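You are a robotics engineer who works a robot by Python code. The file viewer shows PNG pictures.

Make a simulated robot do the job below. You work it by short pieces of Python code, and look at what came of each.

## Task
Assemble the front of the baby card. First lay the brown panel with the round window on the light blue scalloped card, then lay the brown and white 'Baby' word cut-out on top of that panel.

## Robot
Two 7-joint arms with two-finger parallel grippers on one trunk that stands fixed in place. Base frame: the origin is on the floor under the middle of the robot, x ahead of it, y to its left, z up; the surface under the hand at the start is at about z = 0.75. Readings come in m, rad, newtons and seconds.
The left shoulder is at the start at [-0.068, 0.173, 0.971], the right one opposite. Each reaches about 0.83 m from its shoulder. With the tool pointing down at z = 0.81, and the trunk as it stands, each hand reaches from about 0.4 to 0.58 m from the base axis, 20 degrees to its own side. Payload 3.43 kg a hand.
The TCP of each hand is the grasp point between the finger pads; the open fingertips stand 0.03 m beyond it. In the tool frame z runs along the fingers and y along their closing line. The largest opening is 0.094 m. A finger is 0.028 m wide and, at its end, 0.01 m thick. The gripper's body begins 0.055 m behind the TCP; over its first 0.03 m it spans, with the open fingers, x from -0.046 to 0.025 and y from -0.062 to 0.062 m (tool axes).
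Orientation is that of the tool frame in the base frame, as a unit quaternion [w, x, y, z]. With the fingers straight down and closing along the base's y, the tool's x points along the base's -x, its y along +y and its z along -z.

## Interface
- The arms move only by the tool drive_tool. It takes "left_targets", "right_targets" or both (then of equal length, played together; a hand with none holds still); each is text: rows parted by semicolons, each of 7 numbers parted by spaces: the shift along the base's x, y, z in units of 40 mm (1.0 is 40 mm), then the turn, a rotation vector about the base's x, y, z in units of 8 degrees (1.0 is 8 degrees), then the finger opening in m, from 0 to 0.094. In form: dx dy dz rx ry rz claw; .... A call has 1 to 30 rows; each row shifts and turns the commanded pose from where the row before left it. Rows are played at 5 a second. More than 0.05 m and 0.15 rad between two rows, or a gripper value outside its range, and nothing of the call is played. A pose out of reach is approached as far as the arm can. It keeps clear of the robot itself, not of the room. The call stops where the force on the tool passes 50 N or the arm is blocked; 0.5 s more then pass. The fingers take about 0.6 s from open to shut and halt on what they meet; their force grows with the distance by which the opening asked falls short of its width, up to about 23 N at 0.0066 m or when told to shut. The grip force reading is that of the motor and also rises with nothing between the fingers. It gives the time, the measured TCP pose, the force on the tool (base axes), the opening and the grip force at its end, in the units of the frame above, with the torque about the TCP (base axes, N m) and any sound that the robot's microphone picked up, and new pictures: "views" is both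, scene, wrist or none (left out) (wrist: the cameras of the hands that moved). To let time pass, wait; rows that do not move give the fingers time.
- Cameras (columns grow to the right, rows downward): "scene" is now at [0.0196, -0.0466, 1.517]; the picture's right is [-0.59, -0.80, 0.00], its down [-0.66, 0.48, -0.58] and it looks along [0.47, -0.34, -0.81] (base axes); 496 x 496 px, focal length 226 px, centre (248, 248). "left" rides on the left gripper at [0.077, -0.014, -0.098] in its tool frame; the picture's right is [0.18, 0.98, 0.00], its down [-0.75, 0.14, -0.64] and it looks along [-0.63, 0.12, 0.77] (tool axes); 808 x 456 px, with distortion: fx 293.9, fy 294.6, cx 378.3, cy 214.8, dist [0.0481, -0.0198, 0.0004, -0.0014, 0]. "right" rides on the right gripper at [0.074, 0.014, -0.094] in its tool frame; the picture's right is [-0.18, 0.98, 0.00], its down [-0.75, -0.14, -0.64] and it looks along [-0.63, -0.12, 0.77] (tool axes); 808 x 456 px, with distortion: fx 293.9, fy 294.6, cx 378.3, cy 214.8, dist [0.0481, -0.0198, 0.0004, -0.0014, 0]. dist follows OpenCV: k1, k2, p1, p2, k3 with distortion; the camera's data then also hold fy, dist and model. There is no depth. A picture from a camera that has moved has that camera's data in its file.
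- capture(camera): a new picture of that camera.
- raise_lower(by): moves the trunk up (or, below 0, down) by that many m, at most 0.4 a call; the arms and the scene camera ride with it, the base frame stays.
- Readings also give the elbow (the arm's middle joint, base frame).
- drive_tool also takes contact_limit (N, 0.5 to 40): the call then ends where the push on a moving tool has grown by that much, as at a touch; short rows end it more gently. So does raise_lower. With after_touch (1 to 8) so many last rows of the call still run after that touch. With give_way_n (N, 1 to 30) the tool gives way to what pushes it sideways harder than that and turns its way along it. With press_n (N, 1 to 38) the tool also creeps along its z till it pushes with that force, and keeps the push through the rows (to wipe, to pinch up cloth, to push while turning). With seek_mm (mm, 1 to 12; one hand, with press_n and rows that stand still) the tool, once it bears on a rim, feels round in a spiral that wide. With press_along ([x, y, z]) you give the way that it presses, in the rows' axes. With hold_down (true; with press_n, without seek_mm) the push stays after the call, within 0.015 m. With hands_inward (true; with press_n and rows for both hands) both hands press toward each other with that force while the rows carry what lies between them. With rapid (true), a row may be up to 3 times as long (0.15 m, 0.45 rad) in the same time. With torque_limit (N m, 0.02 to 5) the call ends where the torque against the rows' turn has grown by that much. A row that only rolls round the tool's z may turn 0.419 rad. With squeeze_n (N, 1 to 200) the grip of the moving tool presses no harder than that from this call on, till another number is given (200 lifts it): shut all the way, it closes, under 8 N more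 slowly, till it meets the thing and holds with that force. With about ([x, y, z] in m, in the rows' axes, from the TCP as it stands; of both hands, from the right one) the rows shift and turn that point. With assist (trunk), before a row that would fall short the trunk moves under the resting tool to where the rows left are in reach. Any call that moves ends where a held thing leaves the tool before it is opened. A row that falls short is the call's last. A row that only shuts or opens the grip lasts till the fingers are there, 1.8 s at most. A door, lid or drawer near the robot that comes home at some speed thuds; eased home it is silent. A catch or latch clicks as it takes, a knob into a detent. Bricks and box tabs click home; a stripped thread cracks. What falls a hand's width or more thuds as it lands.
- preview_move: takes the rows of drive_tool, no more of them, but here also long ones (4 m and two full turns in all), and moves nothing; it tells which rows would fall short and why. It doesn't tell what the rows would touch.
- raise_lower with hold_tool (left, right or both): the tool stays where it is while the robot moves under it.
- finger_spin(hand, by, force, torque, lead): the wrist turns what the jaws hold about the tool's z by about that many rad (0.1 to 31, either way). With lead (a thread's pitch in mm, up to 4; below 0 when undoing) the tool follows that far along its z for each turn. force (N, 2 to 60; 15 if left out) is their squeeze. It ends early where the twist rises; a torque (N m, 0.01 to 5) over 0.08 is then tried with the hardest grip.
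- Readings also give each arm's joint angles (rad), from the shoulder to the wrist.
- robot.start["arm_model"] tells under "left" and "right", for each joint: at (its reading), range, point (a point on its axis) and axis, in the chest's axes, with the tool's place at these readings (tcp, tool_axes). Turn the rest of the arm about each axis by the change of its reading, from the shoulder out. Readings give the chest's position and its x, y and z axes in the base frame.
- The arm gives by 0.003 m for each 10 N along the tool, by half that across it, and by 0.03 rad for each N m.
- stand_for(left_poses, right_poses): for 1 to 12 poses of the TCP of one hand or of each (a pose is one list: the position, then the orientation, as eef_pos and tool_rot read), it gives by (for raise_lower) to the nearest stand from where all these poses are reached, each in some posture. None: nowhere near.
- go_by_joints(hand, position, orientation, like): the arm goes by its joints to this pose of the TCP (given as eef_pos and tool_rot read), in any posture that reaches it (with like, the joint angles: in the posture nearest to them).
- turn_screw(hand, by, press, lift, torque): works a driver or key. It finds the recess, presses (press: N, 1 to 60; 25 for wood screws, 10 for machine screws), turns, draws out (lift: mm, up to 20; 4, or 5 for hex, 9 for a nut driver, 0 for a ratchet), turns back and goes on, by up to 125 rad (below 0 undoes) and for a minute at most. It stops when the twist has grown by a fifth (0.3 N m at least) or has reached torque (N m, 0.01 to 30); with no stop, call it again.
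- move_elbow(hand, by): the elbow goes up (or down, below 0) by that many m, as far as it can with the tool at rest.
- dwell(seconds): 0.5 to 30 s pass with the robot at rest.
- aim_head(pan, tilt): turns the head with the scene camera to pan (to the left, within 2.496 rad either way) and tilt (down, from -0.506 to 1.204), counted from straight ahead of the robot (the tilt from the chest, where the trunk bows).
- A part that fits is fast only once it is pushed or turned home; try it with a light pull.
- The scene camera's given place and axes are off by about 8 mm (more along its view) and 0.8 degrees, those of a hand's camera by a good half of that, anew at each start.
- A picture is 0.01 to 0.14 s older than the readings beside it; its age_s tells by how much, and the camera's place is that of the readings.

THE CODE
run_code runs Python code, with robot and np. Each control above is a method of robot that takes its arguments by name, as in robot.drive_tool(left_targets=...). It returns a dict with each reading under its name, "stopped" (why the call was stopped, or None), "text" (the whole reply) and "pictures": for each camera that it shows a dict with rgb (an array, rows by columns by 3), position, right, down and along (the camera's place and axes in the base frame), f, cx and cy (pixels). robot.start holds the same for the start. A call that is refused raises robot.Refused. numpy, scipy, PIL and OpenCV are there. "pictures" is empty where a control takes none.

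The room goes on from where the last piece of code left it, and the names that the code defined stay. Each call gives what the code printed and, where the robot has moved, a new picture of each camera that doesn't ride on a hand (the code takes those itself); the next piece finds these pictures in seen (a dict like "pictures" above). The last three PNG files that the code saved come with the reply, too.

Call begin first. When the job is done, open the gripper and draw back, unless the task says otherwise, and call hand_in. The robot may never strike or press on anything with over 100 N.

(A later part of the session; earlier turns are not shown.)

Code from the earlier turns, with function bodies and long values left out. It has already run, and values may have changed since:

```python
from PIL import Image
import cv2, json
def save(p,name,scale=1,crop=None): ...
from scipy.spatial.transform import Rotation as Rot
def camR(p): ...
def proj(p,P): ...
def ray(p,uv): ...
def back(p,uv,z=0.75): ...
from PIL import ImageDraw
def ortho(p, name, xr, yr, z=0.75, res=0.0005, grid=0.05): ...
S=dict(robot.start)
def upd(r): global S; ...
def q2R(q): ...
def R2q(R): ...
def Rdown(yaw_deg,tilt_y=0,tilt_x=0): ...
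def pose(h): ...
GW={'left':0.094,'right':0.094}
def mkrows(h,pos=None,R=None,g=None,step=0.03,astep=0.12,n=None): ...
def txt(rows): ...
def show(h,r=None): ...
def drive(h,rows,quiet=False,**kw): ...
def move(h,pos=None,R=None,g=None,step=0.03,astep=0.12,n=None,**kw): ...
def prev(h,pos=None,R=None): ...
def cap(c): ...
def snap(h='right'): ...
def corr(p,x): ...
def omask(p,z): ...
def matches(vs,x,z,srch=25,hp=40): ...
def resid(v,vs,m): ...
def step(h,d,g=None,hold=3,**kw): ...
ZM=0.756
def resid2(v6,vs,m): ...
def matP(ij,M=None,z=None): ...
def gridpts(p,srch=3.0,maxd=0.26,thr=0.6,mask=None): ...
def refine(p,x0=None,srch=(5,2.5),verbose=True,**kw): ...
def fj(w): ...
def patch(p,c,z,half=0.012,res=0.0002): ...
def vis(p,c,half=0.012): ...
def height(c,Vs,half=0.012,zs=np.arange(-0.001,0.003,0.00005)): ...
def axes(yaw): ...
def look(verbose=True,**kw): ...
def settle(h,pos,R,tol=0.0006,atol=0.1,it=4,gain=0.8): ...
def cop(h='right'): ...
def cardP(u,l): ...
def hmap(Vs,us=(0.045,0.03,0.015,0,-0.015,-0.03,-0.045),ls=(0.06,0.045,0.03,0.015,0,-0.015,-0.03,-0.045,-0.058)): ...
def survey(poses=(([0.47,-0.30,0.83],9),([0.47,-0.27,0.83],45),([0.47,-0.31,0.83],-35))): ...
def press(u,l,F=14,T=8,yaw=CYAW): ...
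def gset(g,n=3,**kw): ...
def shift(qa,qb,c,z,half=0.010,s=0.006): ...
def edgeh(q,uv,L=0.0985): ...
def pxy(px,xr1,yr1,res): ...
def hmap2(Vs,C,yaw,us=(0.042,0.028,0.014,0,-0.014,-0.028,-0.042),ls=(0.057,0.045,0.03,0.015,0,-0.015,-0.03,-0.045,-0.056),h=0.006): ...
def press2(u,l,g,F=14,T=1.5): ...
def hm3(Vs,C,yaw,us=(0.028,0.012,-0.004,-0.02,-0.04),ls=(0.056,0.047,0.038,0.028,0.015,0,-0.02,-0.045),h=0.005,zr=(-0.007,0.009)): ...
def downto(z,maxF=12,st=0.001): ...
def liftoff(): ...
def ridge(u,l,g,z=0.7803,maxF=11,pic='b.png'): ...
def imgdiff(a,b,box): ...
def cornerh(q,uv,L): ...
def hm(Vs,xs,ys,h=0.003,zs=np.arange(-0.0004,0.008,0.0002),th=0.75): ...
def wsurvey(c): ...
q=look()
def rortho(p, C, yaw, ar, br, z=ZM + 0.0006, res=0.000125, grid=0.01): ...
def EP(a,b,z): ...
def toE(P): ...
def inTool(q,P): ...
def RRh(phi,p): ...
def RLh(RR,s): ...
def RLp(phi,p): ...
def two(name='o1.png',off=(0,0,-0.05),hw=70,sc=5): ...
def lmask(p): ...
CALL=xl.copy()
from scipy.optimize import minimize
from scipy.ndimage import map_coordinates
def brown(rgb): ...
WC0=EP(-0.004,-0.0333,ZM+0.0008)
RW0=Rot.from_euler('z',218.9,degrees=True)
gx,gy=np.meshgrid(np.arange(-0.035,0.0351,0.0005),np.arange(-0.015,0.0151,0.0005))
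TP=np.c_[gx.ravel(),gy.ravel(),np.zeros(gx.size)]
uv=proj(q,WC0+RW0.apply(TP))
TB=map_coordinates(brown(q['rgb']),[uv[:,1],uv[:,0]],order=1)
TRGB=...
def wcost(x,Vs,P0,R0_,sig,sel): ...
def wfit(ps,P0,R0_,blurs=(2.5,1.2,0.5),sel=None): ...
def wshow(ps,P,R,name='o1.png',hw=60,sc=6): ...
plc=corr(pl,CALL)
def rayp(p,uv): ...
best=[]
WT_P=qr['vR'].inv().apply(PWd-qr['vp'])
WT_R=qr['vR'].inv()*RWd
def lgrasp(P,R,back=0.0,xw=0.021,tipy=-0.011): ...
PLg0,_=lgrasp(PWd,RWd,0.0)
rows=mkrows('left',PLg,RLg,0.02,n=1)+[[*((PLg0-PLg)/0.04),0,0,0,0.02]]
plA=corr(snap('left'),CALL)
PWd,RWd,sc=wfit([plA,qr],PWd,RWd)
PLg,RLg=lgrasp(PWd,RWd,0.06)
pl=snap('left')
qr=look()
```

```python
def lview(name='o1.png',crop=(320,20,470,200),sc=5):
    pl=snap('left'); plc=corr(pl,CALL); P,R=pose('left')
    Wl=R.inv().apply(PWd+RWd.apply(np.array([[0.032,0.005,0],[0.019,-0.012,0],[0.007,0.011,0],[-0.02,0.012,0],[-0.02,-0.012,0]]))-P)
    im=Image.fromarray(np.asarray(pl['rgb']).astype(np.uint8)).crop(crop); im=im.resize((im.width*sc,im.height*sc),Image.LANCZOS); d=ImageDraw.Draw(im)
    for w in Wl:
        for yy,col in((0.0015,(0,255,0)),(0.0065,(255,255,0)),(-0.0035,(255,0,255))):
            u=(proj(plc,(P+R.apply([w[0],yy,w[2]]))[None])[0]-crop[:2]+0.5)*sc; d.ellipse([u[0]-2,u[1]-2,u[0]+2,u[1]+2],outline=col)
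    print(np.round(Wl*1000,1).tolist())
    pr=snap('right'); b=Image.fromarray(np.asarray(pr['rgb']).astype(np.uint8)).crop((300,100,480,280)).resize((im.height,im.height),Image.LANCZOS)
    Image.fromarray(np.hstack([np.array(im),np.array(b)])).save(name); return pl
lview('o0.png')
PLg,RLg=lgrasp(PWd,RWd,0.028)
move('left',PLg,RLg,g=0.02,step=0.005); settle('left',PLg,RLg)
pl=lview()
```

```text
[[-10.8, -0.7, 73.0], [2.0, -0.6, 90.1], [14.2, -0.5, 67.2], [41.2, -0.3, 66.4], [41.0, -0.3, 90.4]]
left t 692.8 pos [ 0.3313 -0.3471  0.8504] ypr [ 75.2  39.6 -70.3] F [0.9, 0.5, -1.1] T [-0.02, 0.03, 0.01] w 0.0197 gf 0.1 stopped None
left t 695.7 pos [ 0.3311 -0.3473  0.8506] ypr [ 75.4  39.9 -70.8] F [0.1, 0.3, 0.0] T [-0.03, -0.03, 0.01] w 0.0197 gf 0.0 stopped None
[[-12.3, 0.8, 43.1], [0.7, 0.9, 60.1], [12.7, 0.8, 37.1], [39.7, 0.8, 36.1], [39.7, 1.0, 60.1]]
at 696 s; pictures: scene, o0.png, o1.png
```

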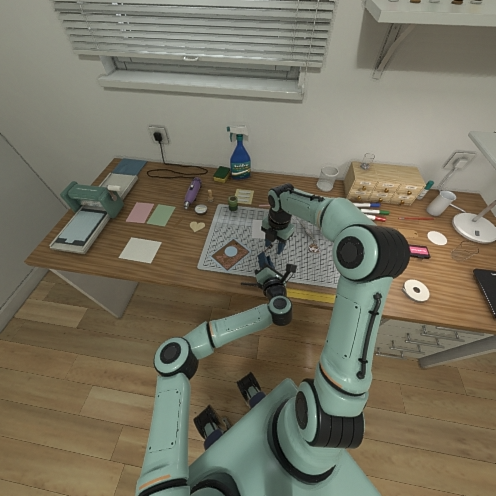

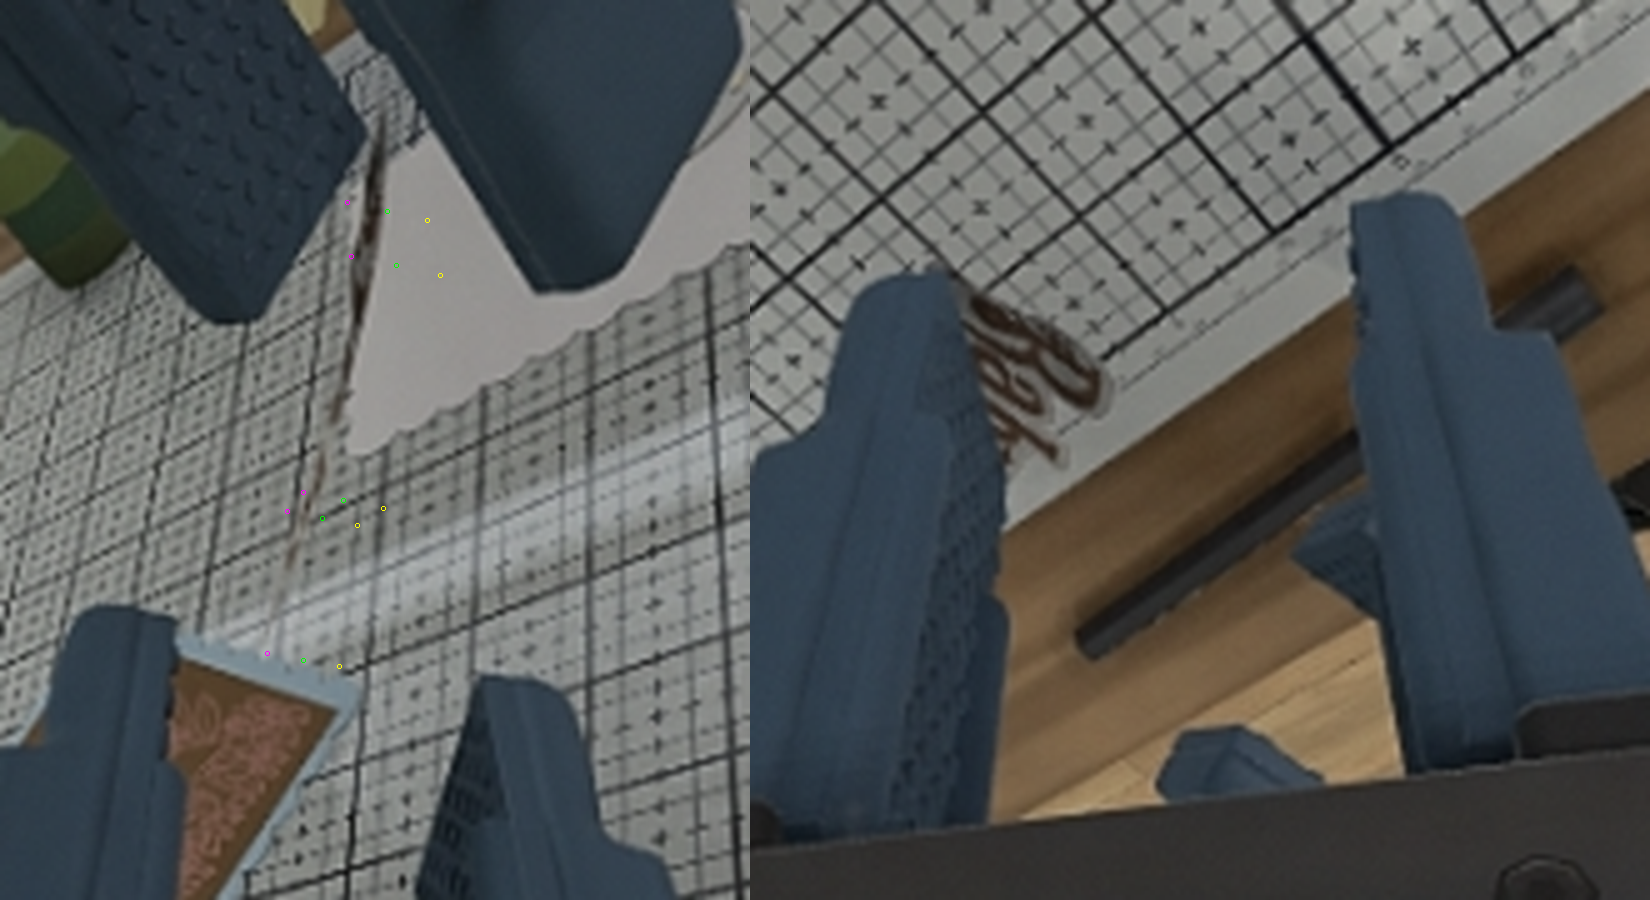

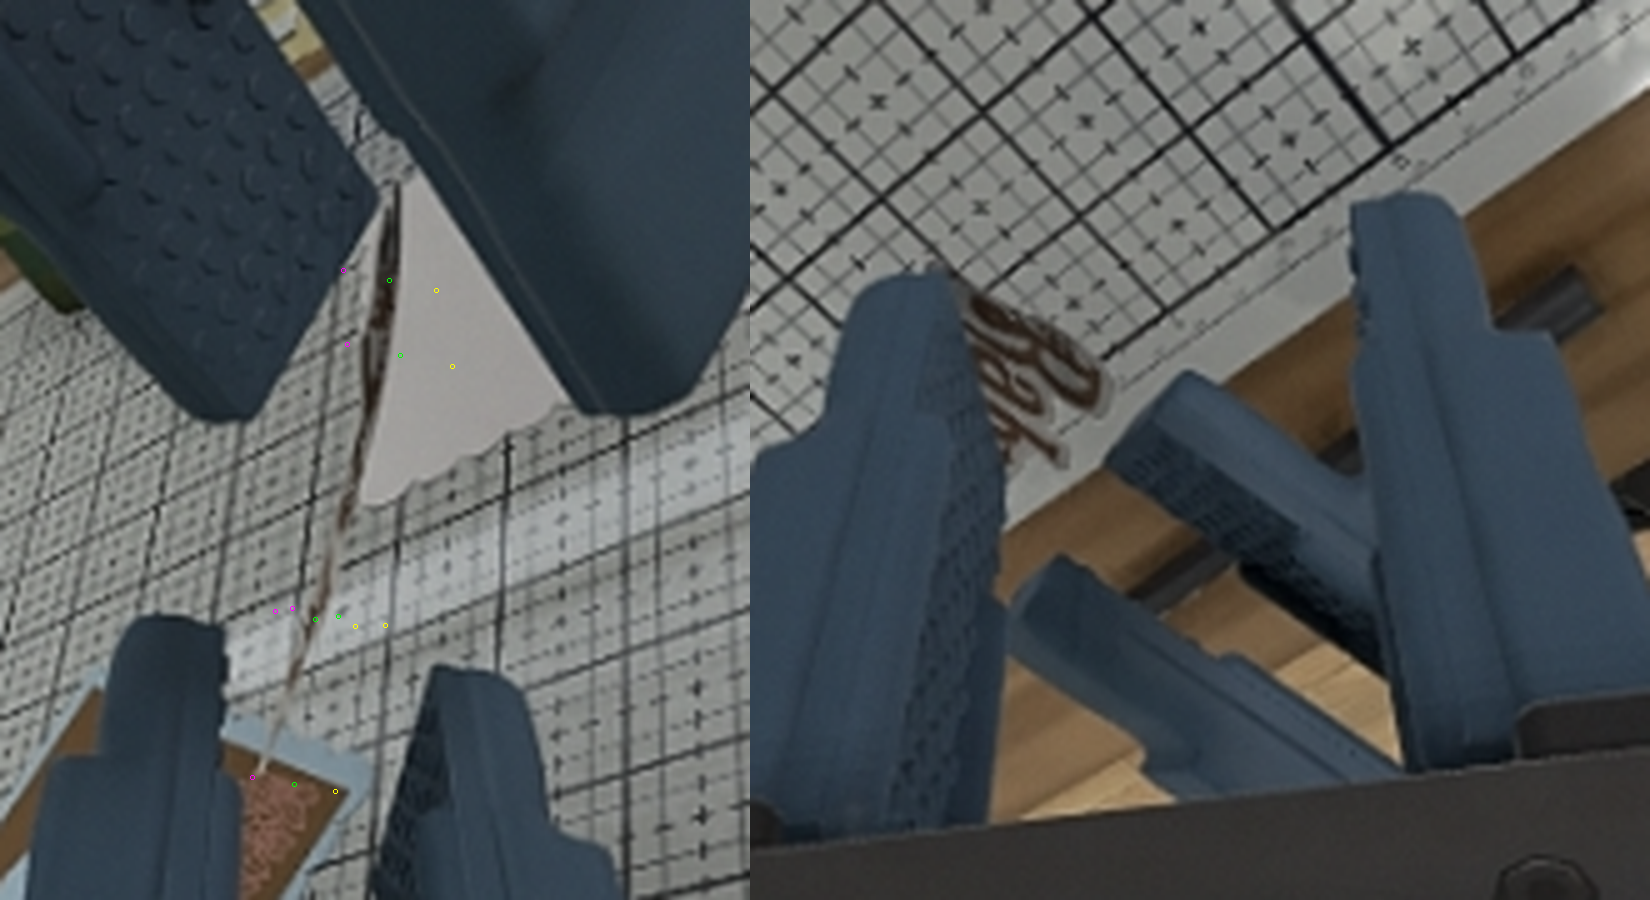

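```python
P,R=pose('left')
PLg=P+R.apply([-0.001,-0.0027,0.029])
move('left',P+R.apply([-0.001,-0.0027,0.0]),RLg,g=0.018,quiet=True)
move('left',PLg,RLg,g=0.018,step=0.003); settle('left',PLg,RLg)
pl=lview(crop=(320,40,470,220))
```

```text
left t 699.1 pos [ 0.3584 -0.3585  0.8448] ypr [ 75.1  39.9 -70.5] F [-1.1, 0.4, 0.1] T [-0.02, 0.02, -0.02] w 0.0176 gf 0.1 stopped None
left t 701.8 pos [ 0.3578 -0.3578  0.8442] ypr [ 75.1  39.8 -70.4] F [-0.4, 0.2, 0.4] T [0.01, 0.01, -0.02] w 0.0176 gf 0.0 stopped None
[[-10.9, 3.3, 13.9], [2.1, 3.3, 30.9], [14.1, 3.3, 7.9], [41.1, 3.3, 7.0], [41.1, 3.3, 31.0]]
at 702 s; pictures: scene, o1.png
```

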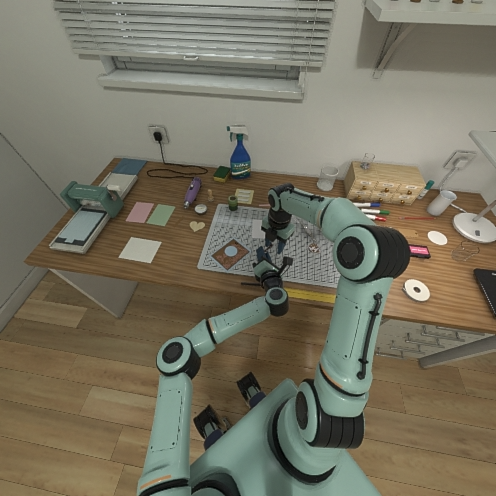

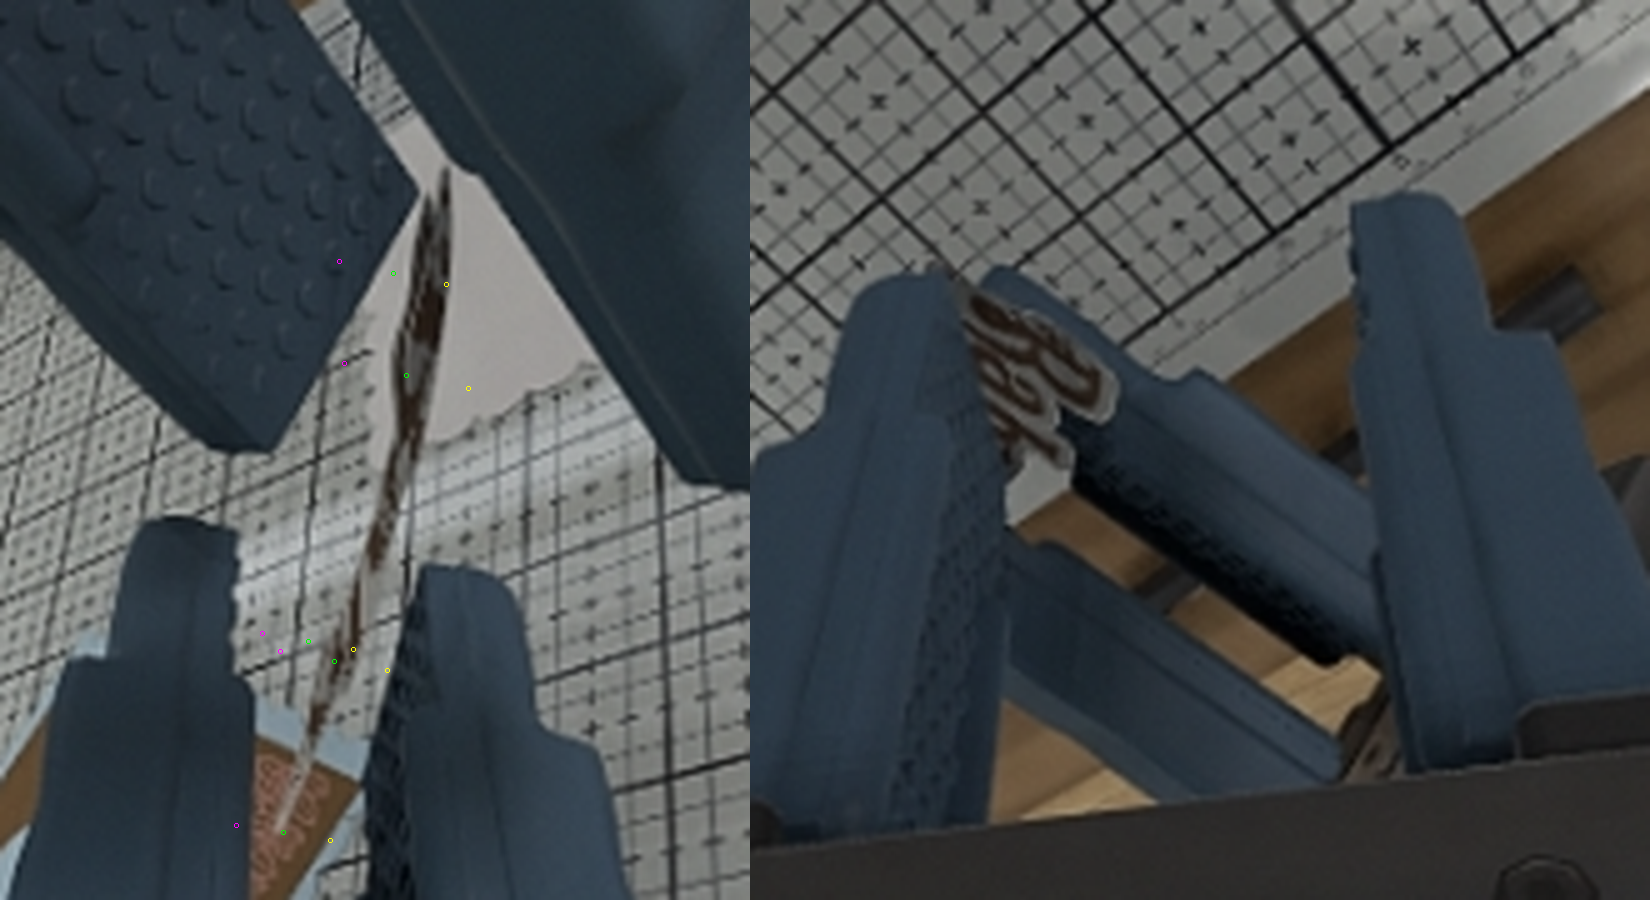

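```python
drive('left',[[0]*6+[g] for g in (0.014,0.010,0.007,0.004,0.004)])
lview('o0.png',crop=(320,40,470,220))
drive('left',[[0]*6+[0.0]]*4,squeeze_n=8)
pl=lview(crop=(320,40,470,220))
```

```text
left t 703.8 pos [ 0.3578 -0.3577  0.8447] ypr [ 75.1  39.8 -70.4] F [-0.4, -0.9, 0.4] T [0.02, -0.01, 0.01] w 0.0034 gf 0.0 stopped None
[[-11.1, 3.8, 14.1], [1.9, 3.7, 31.1], [13.9, 3.8, 8.1], [40.9, 3.7, 7.1], [40.9, 3.7, 31.1]]
left t 705.0 pos [ 0.3577 -0.3577  0.8447] ypr [ 75.2  39.7 -70.4] F [0.6, -0.1, 0.7] T [-0.01, 0.01, 0.02] w 0.0017 gf 6.8 stopped None
[[-11.1, 3.7, 14.2], [1.9, 3.7, 31.2], [13.9, 3.7, 8.2], [40.9, 3.6, 7.2], [40.9, 3.6, 31.2]]
at 705 s; pictures: scene, o0.png, o1.png
```

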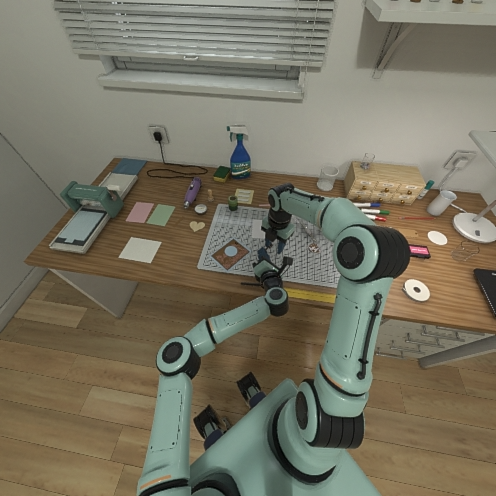

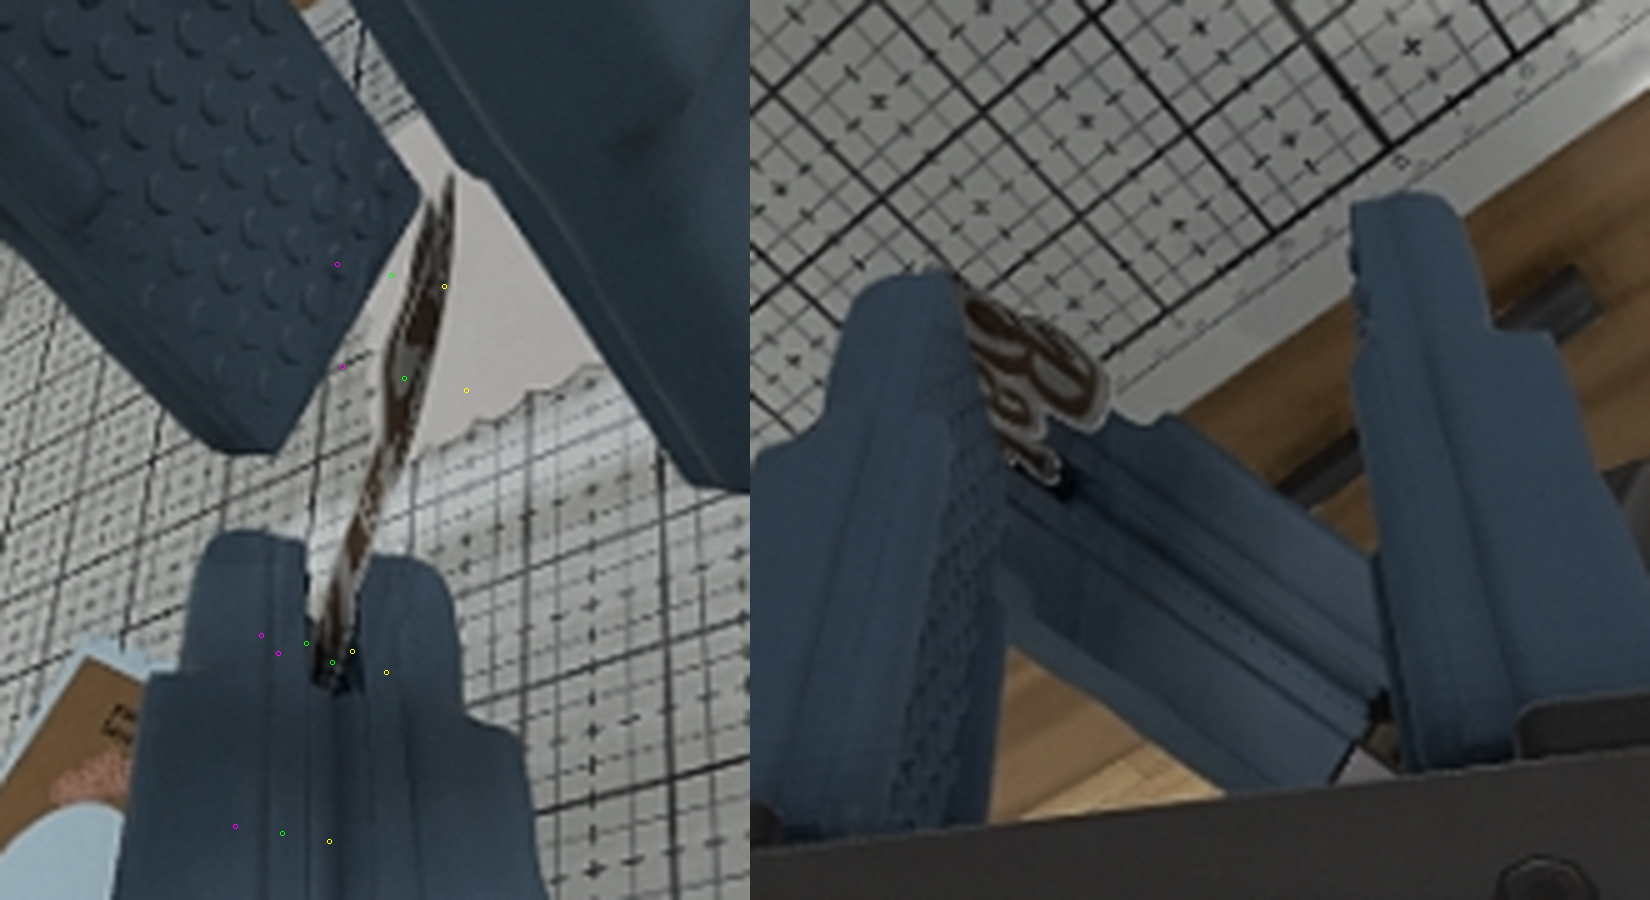

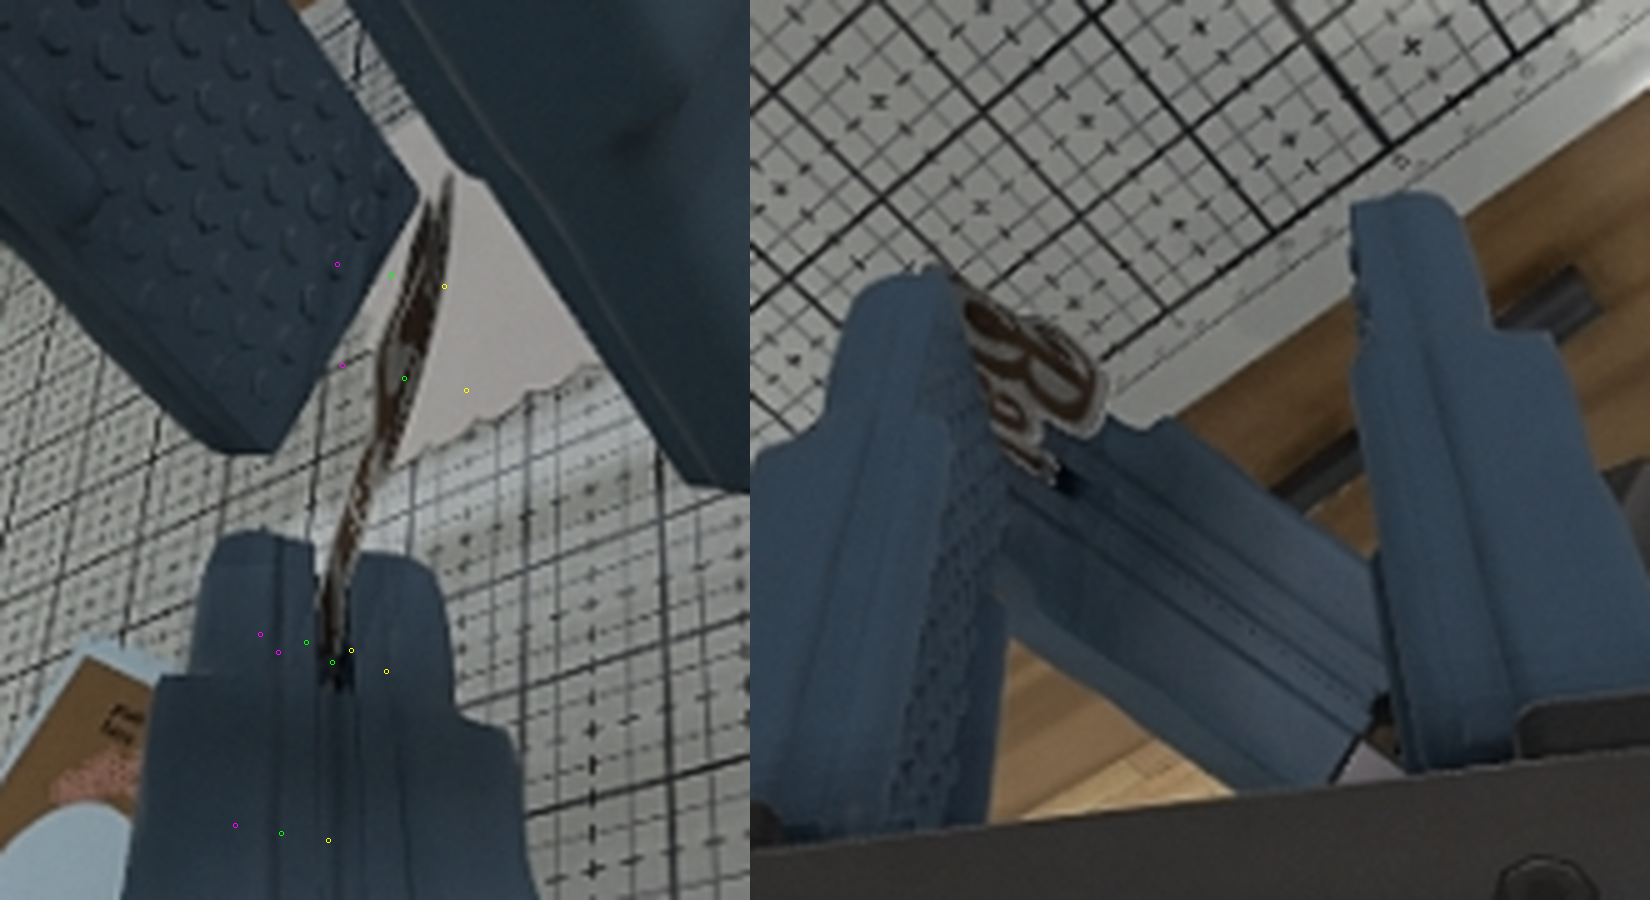

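```python
n_=RWd.as_matrix()[:,2]; yR=pose('right')[1].as_matrix()[:,1]
dd=np.cross(n_,yR); dd/=np.linalg.norm(dd); dd*=np.sign(dd[2]); print(dd)
ims=[]
def lcrop(crop=(340,40,450,200),sc=3):
    p=snap('left'); im=Image.fromarray(np.asarray(p['rgb']).astype(np.uint8)).crop(crop); return np.array(im.resize((im.width*sc,im.height*sc),Image.LANCZOS))
for i in range(5):
    step('right',dd*0.002,hold=2); print('   L',S['left_contact_force'],S['left_gripper_width'],S['left_grasp_force'])
    ims.append(lcrop())
    if np.linalg.norm(S['right_contact_force'])>6: break
Image.fromarray(np.hstack(ims)).save('o0.png')
pl=lview(crop=(320,40,470,220))
```

```text
[ 0.23745619 -0.866716    0.4386547 ]
right t 705.7 pos [ 0.3493 -0.402   0.8948] ypr [105.4  -0.2  -0. ] F [0.4, 2.5, -0.1] T [0.05, 0.0, 0.07] w 0.0402 gf 0.0 stopped None
   L [0.6, -2.4, 0.7] 0.0017 6.7
right t 706.4 pos [ 0.3507 -0.4028  0.8967] ypr [105.5  -0.4   0. ] F [-1.6, 4.6, -0.5] T [0.12, 0.08, 0.06] w 0.0402 gf 0.3 stopped None
   L [0.4, -3.7, 1.3] 0.0017 7.5
right t 707.1 pos [ 0.3502 -0.4046  0.8978] ypr [ 1.055e+02 -5.000e-01  1.000e-01] F [-1.1, 5.0, -1.7] T [0.17, 0.07, 0.08] w 0.0403 gf 0.1 stopped None
   L [1.0, -3.9, 1.6] 0.0017 7.4
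right t 707.8 pos [ 0.3506 -0.4048  0.8986] ypr [105.7  -0.8   0. ] F [-0.7, 7.4, -3.2] T [0.23, 0.1, 0.13] w 0.0403 gf 0.0 stopped None
   L [1.1, -6.8, 3.0] 0.0017 7.5
[[-15.2, 3.8, 13.0], [-2.3, 3.8, 30.1], [9.9, 3.8, 7.1], [36.9, 3.7, 6.3], [36.7, 3.6, 30.3]]
at 708 s; pictures: scene, o0.png, o1.png
```

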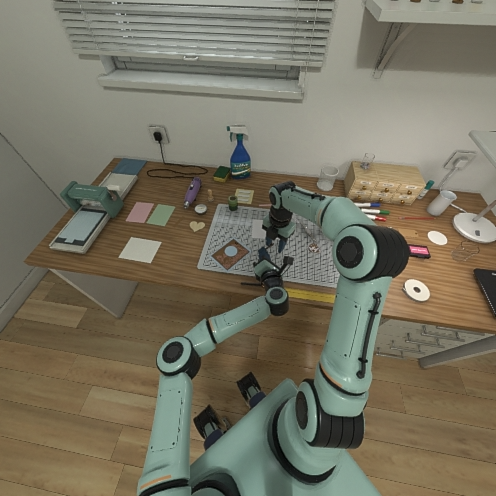

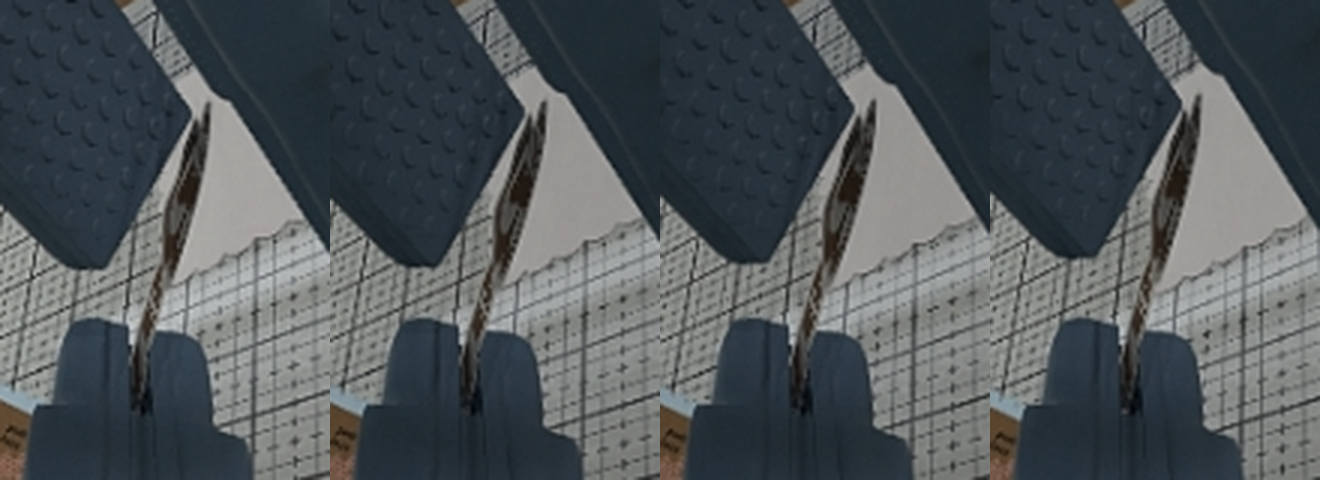

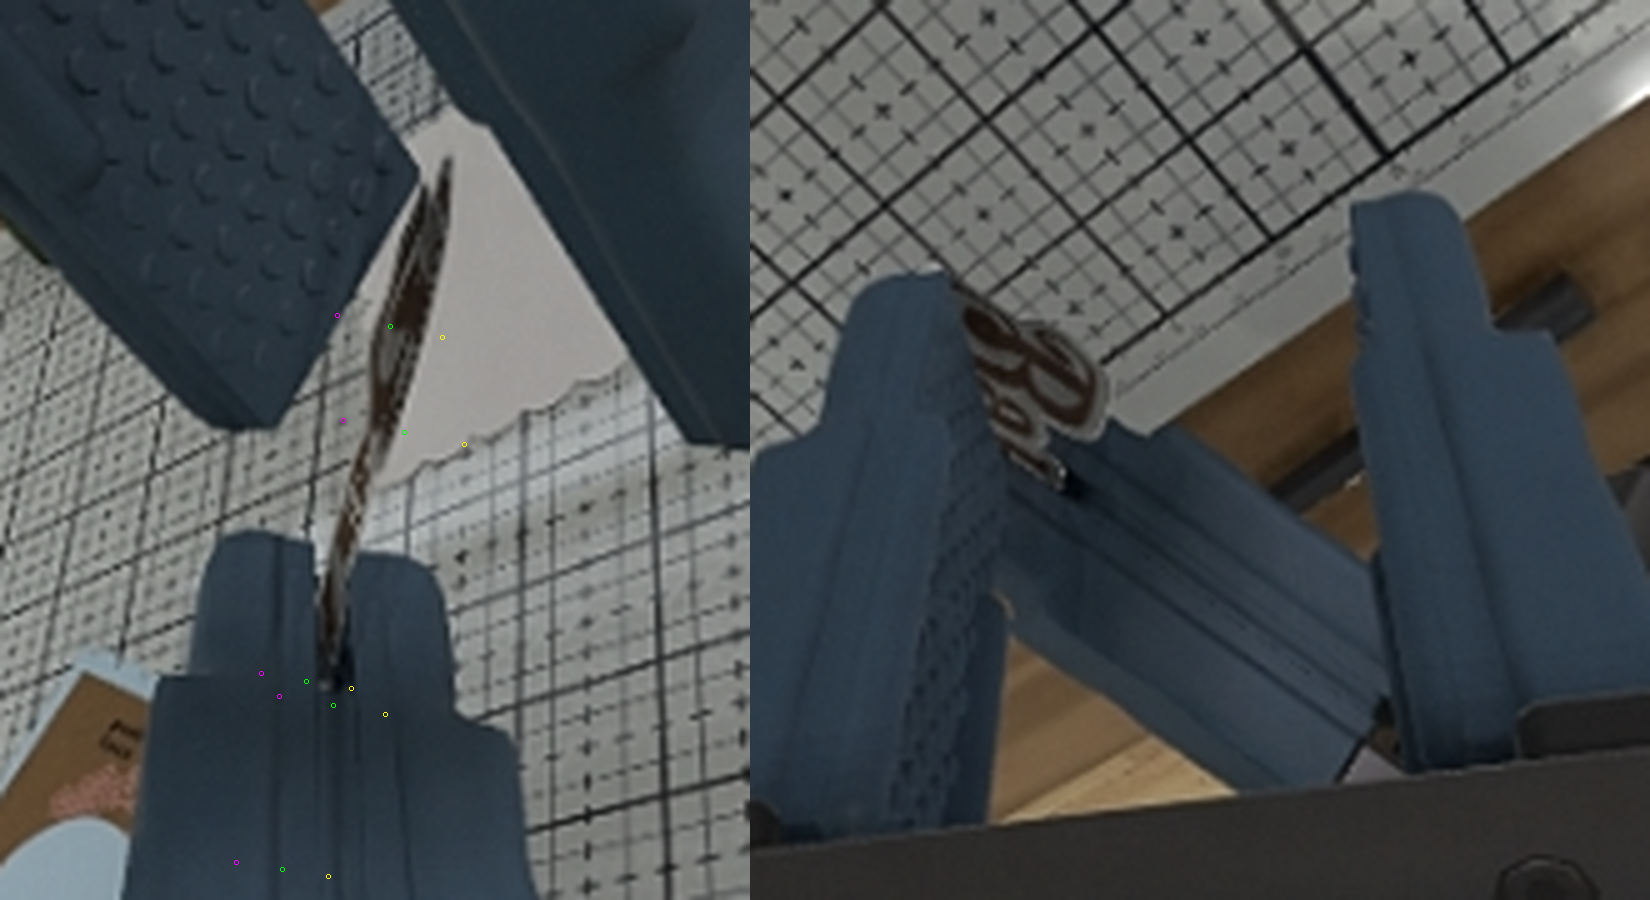

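```python
for i in range(3):
    step('right',-dd*0.002,hold=2)
for x in(-14,14):
    for y in(-20.1,-23,-30):
        for z in (30.3,):
            print((x,y,z),np.round(WT_R.inv().apply(np.array([x,y,z])/1000-WT_P)*1000,1))
for w in [(-33,-13,0),(-33,-13,4),(-33,0,2),(-20,-13,2),(-22,-13,3),(-33,13,2),(-11,-13,1),(-35,-15,4)]:
    print(w,np.round((WT_P+WT_R.apply(np.array(w)/1000))*1000,1))
pl=snap('left'); pr=snap('right')
a=Image.fromarray(np.asarray(pl['rgb']).astype(np.uint8)).crop((370,55,430,135)).resize((720,960),Image.BICUBIC)
b=Image.fromarray(np.asarray(pr['rgb']).astype(np.uint8)).crop((315,135,385,215)).resize((840,960),Image.BICUBIC)
Image.fromarray(np.clip(np.hstack([np.array(a),np.array(b)])*1.6,0,255).astype(np.uint8)).save('o1.png')
```

```text
right t 708.5 pos [ 0.3513 -0.4049  0.8979] ypr [105.5  -0.6   0.2] F [-1.2, 4.8, -2.0] T [0.18, 0.1, 0.05] w 0.0403 gf 0.0 stopped None
right t 709.2 pos [ 0.3512 -0.4026  0.8965] ypr [105.4  -0.2  -0. ] F [-0.9, 2.9, -1.4] T [0.11, 0.05, 0.1] w 0.0403 gf 0.2 stopped None
right t 709.9 pos [ 0.3502 -0.4017  0.8965] ypr [ 1.054e+02 -1.000e-01 -1.000e-01] F [1.1, 1.8, -1.9] T [0.11, 0.05, 0.04] w 0.0403 gf 0.1 stopped None
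(-14, -20.1, 30.3) [-8.   7.4 11.8]
(-14, -23, 30.3) [-7.   5.3 13.5]
(-14, -30, 30.3) [-4.4  0.2 17.6]
(14, -20.1, 30.3) [-28.  -10.    2.6]
(14, -23, 30.3) [-26.9 -12.1   4.3]
(14, -30, 30.3) [-24.4 -17.2   8.4]
(-33, -13, 0) [ 20.3 -18.9  30.1]
(-33, -13, 4) [ 19.  -21.3  27.2]
(-33, 0, 2) [ 11.6 -10.7  24.8]
(-20, -13, 2) [ 10.4 -24.8  36.5]
(-22, -13, 3) [ 11.5 -24.7  34.5]
(-33, 13, 2) [ 3.5 -1.2 20.9]
(-11, -13, 1) [  4.3 -27.5  42.6]
(-35, -15, 4) [ 21.7 -22.   26.6]
at 710 s; pictures: scene, o1.png
```

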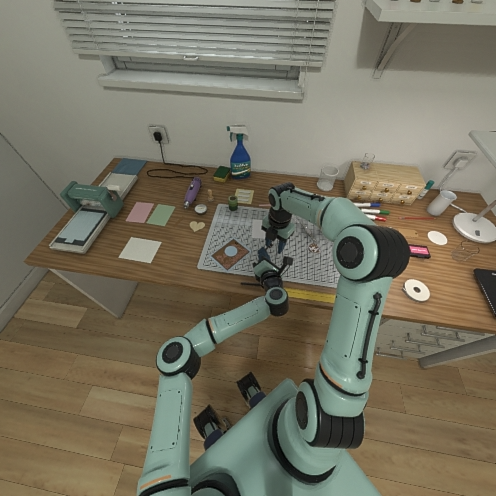

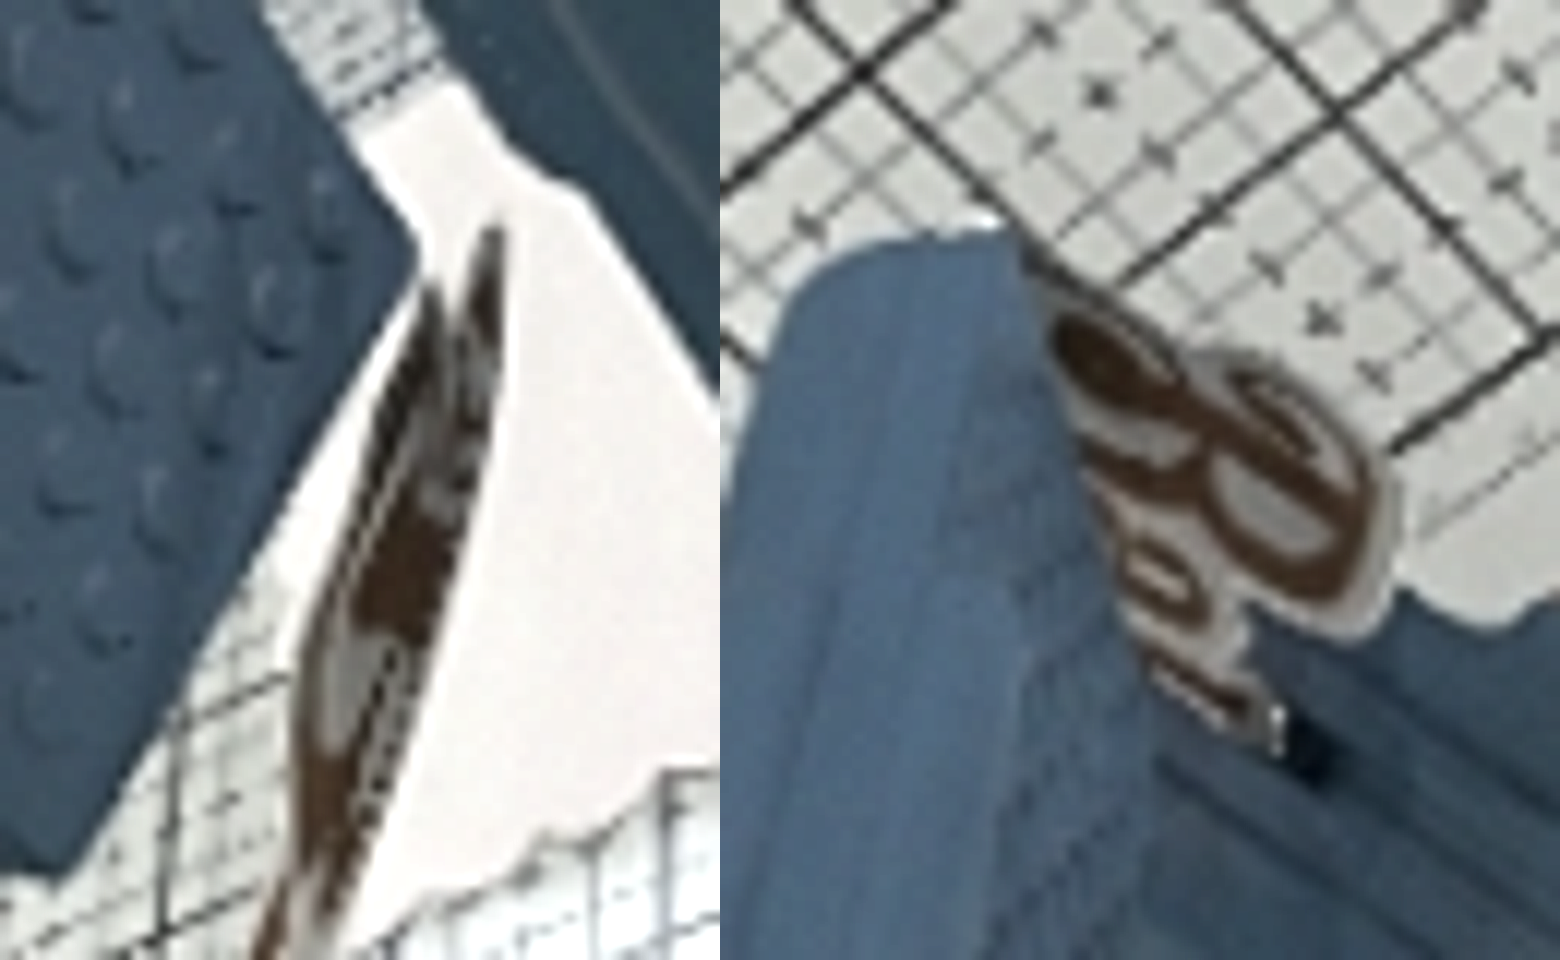

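```python
step('right',-dd*0.002,hold=2)
d2=RWd.apply([0.3,-0.95,-0.05]); print(d2)
ims=[]
for i in range(6):
    step('right',d2*0.002,hold=2); print('   L',S['left_contact_force'],S['left_gripper_width'],S['left_grasp_force'])
    pr=snap('right'); b=np.array(Image.fromarray(np.asarray(pr['rgb']).astype(np.uint8)).crop((315,125,403,225)).resize((264,300),Image.LANCZOS))
    ims.append(np.vstack([lcrop((352,40,440,180)),b]))
    if np.linalg.norm(S['right_contact_force'])>3.5: break
Image.fromarray(np.hstack(ims)).save('o0.png')
```

```text
right t 710.6 pos [ 0.3501 -0.4011  0.8961] ypr [105.4   0.   -0.2] F [0.6, 1.7, -0.9] T [0.01, -0.03, -0.02] w 0.0403 gf 0.5 stopped None
[ 0.84848255 -0.22713022 -0.47274647]
right t 711.3 pos [ 0.3515 -0.4015  0.8948] ypr [ 1.053e+02 -1.000e-01 -1.000e-01] F [0.5, 0.2, 0.4] T [0.01, 0.0, -0.02] w 0.04 gf 0.0 stopped None
   L [-0.2, -0.5, -0.7] 0.0017 6.7
right t 712.0 pos [ 0.3525 -0.4015  0.8955] ypr [105.3  -0.2  -0. ] F [0.1, 1.0, 0.9] T [0.0, 0.02, 0.01] w 0.0399 gf 0.0 stopped None
   L [2.2, -0.5, 0.4] 0.0017 7.0
right t 712.7 pos [ 0.3551 -0.4019  0.8935] ypr [105.4  -0.2  -0. ] F [-1.6, 2.0, 1.0] T [0.03, 0.07, 0.02] w 0.0397 gf 0.0 stopped None
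   L [2.3, -2.5, 0.8] 0.0017 7.3
right t 713.4 pos [ 0.3564 -0.4031  0.8931] ypr [105.4  -0.2  -0. ] F [-2.2, 2.5, -0.1] T [0.04, 0.08, 0.02] w 0.0397 gf 0.0 stopped None
   L [2.2, -0.6, 0.4] 0.0017 6.8
right t 714.1 pos [ 0.3576 -0.4026  0.8917] ypr [105.4  -0.2  -0. ] F [-1.8, 1.6, -0.1] T [0.04, 0.06, 0.01] w 0.0397 gf 0.0 stopped None
   L [2.3, -1.5, -0.4] 0.0017 7.3
right t 714.8 pos [ 0.359  -0.4031  0.8893] ypr [105.4  -0.2  -0. ] F [-2.9, 2.0, 1.8] T [0.02, 0.06, 0.02] w 0.0397 gf 0.0 stopped None
   L [1.8, -1.8, 0.2] 0.0017 7.4
at 715 s; pictures: scene, o0.png
```

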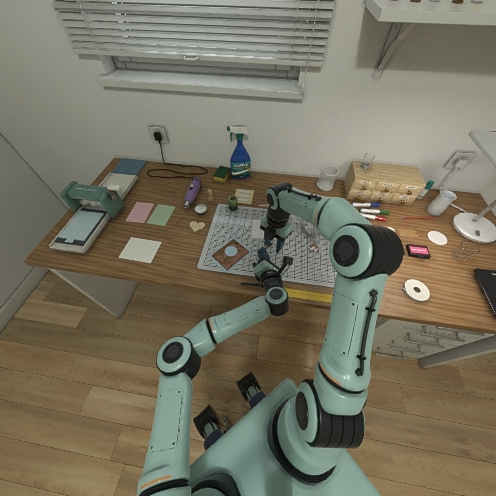

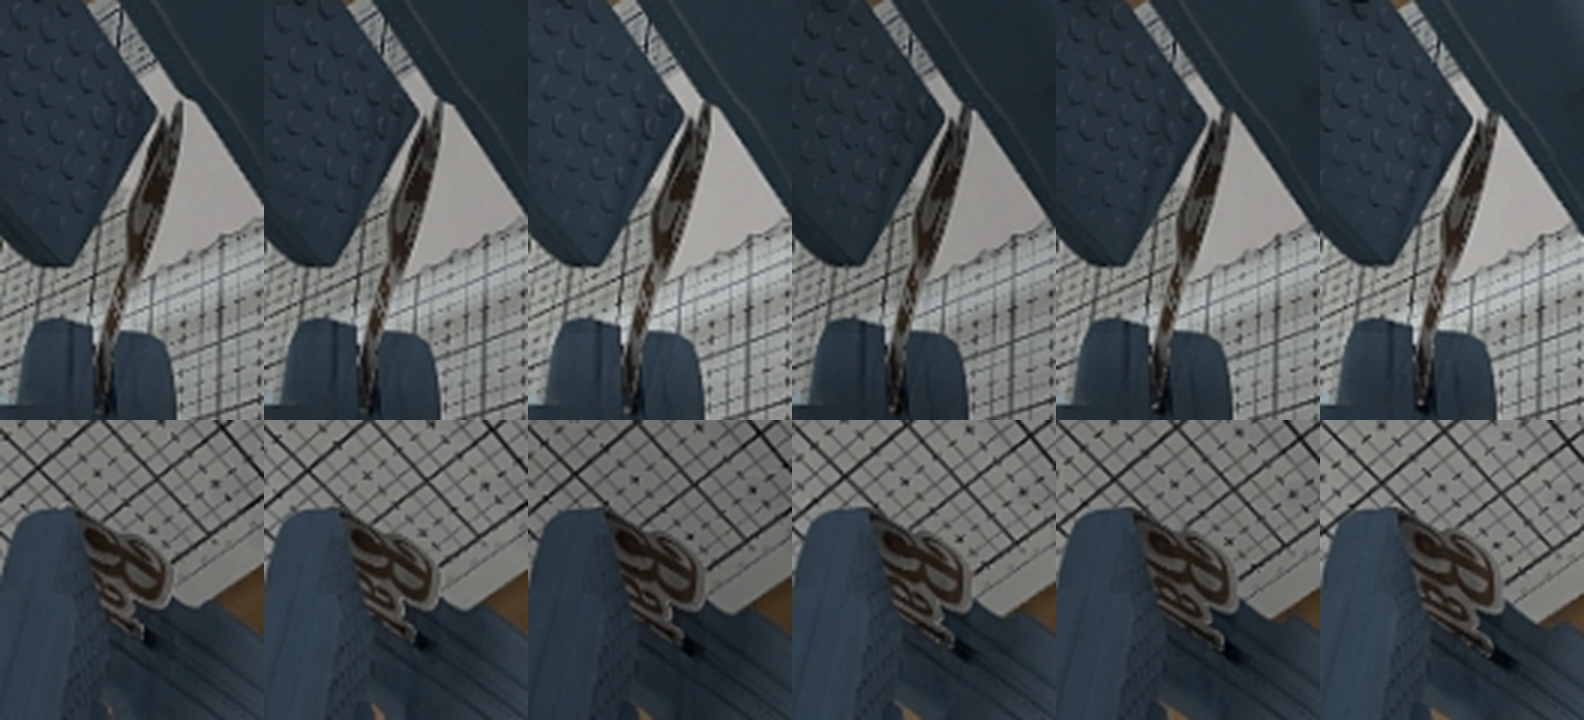

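```python
def both():
    pr=snap('right'); b=np.array(Image.fromarray(np.asarray(pr['rgb']).astype(np.uint8)).crop((315,95,403,215)).resize((264,360),Image.LANCZOS))
    return np.vstack([lcrop((352,20,440,180)),b])
HK=np.array([0.014,-0.020,0.029])
def hookdir():
    P,R=pose('right'); PL_,RL_=pose('left'); d=PL_+RL_.apply([0,0.0015,0.018])-(P+R.apply(HK))
    return d/np.linalg.norm(d),np.round(R.inv().apply(d/np.linalg.norm(d)),2),round(np.linalg.norm(d)*1000,1)
def tilt(ax,deg,n=3):
    P,R=pose('right'); rv=R.apply(ax)*deg/n/8
    return drive('right',[[0,0,0,*rv,GW['right']]]*n+[[0]*6+[GW['right']]]*2,about=[float(v) for v in R.apply(HK)])
step('right',-d2*0.002,hold=2)
ims=[both()]
for i in range(4):
    tilt([0,1,0],-8); print('   L',S['left_contact_force'],hookdir()[1:]); ims.append(both())
    if np.linalg.norm(S['right_contact_force'])>5: break
Image.fromarray(np.hstack(ims)).save('o0.png')
```

```text
right t 715.5 pos [ 0.359  -0.4039  0.8918] ypr [105.4  -0.2  -0. ] F [-2.7, 0.8, 0.0] T [0.05, 0.05, 0.01] w 0.04 gf 0.2 stopped None
right t 716.7 pos [ 0.3588 -0.4077  0.8932] ypr [105.6  -8.1  -0.3] F [-1.1, 0.5, 0.1] T [0.04, 0.0, 0.03] w 0.0398 gf 0.1 stopped None
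   L [1.3, -1.8, -0.2] (array([-0.8 , -0.08,  0.59]), np.float64(50.3))
right t 717.8 pos [ 0.3601 -0.4112  0.8932] ypr [105.5 -15.9  -0.2] F [-1.4, 0.3, -0.1] T [0.02, 0.05, 0.02] w 0.0398 gf 0.0 stopped None
   L [0.3, -0.9, -0.1] (array([-0.73, -0.08,  0.68]), np.float64(49.5))
right t 719.0 pos [ 0.3618 -0.4149  0.8946] ypr [ 1.055e+02 -2.390e+01  1.000e-01] F [-1.6, 0.9, 0.4] T [0.03, 0.05, 0.03] w 0.0398 gf 0.1 stopped None
   L [1.2, -1.5, 0.1] (array([-0.61, -0.07,  0.79]), np.float64(49.3))
right t 720.0 pos [ 0.3622 -0.42    0.8952] ypr [105.6 -31.6  -0.2] F [-1.3, 0.6, -0.1] T [0.02, 0.02, -0.01] w 0.0398 gf 0.0 stopped None
   L [-0.1, -0.5, 0.5] (array([-0.49, -0.08,  0.87]), np.float64(50.5))
at 720 s; pictures: scene, o0.png
```

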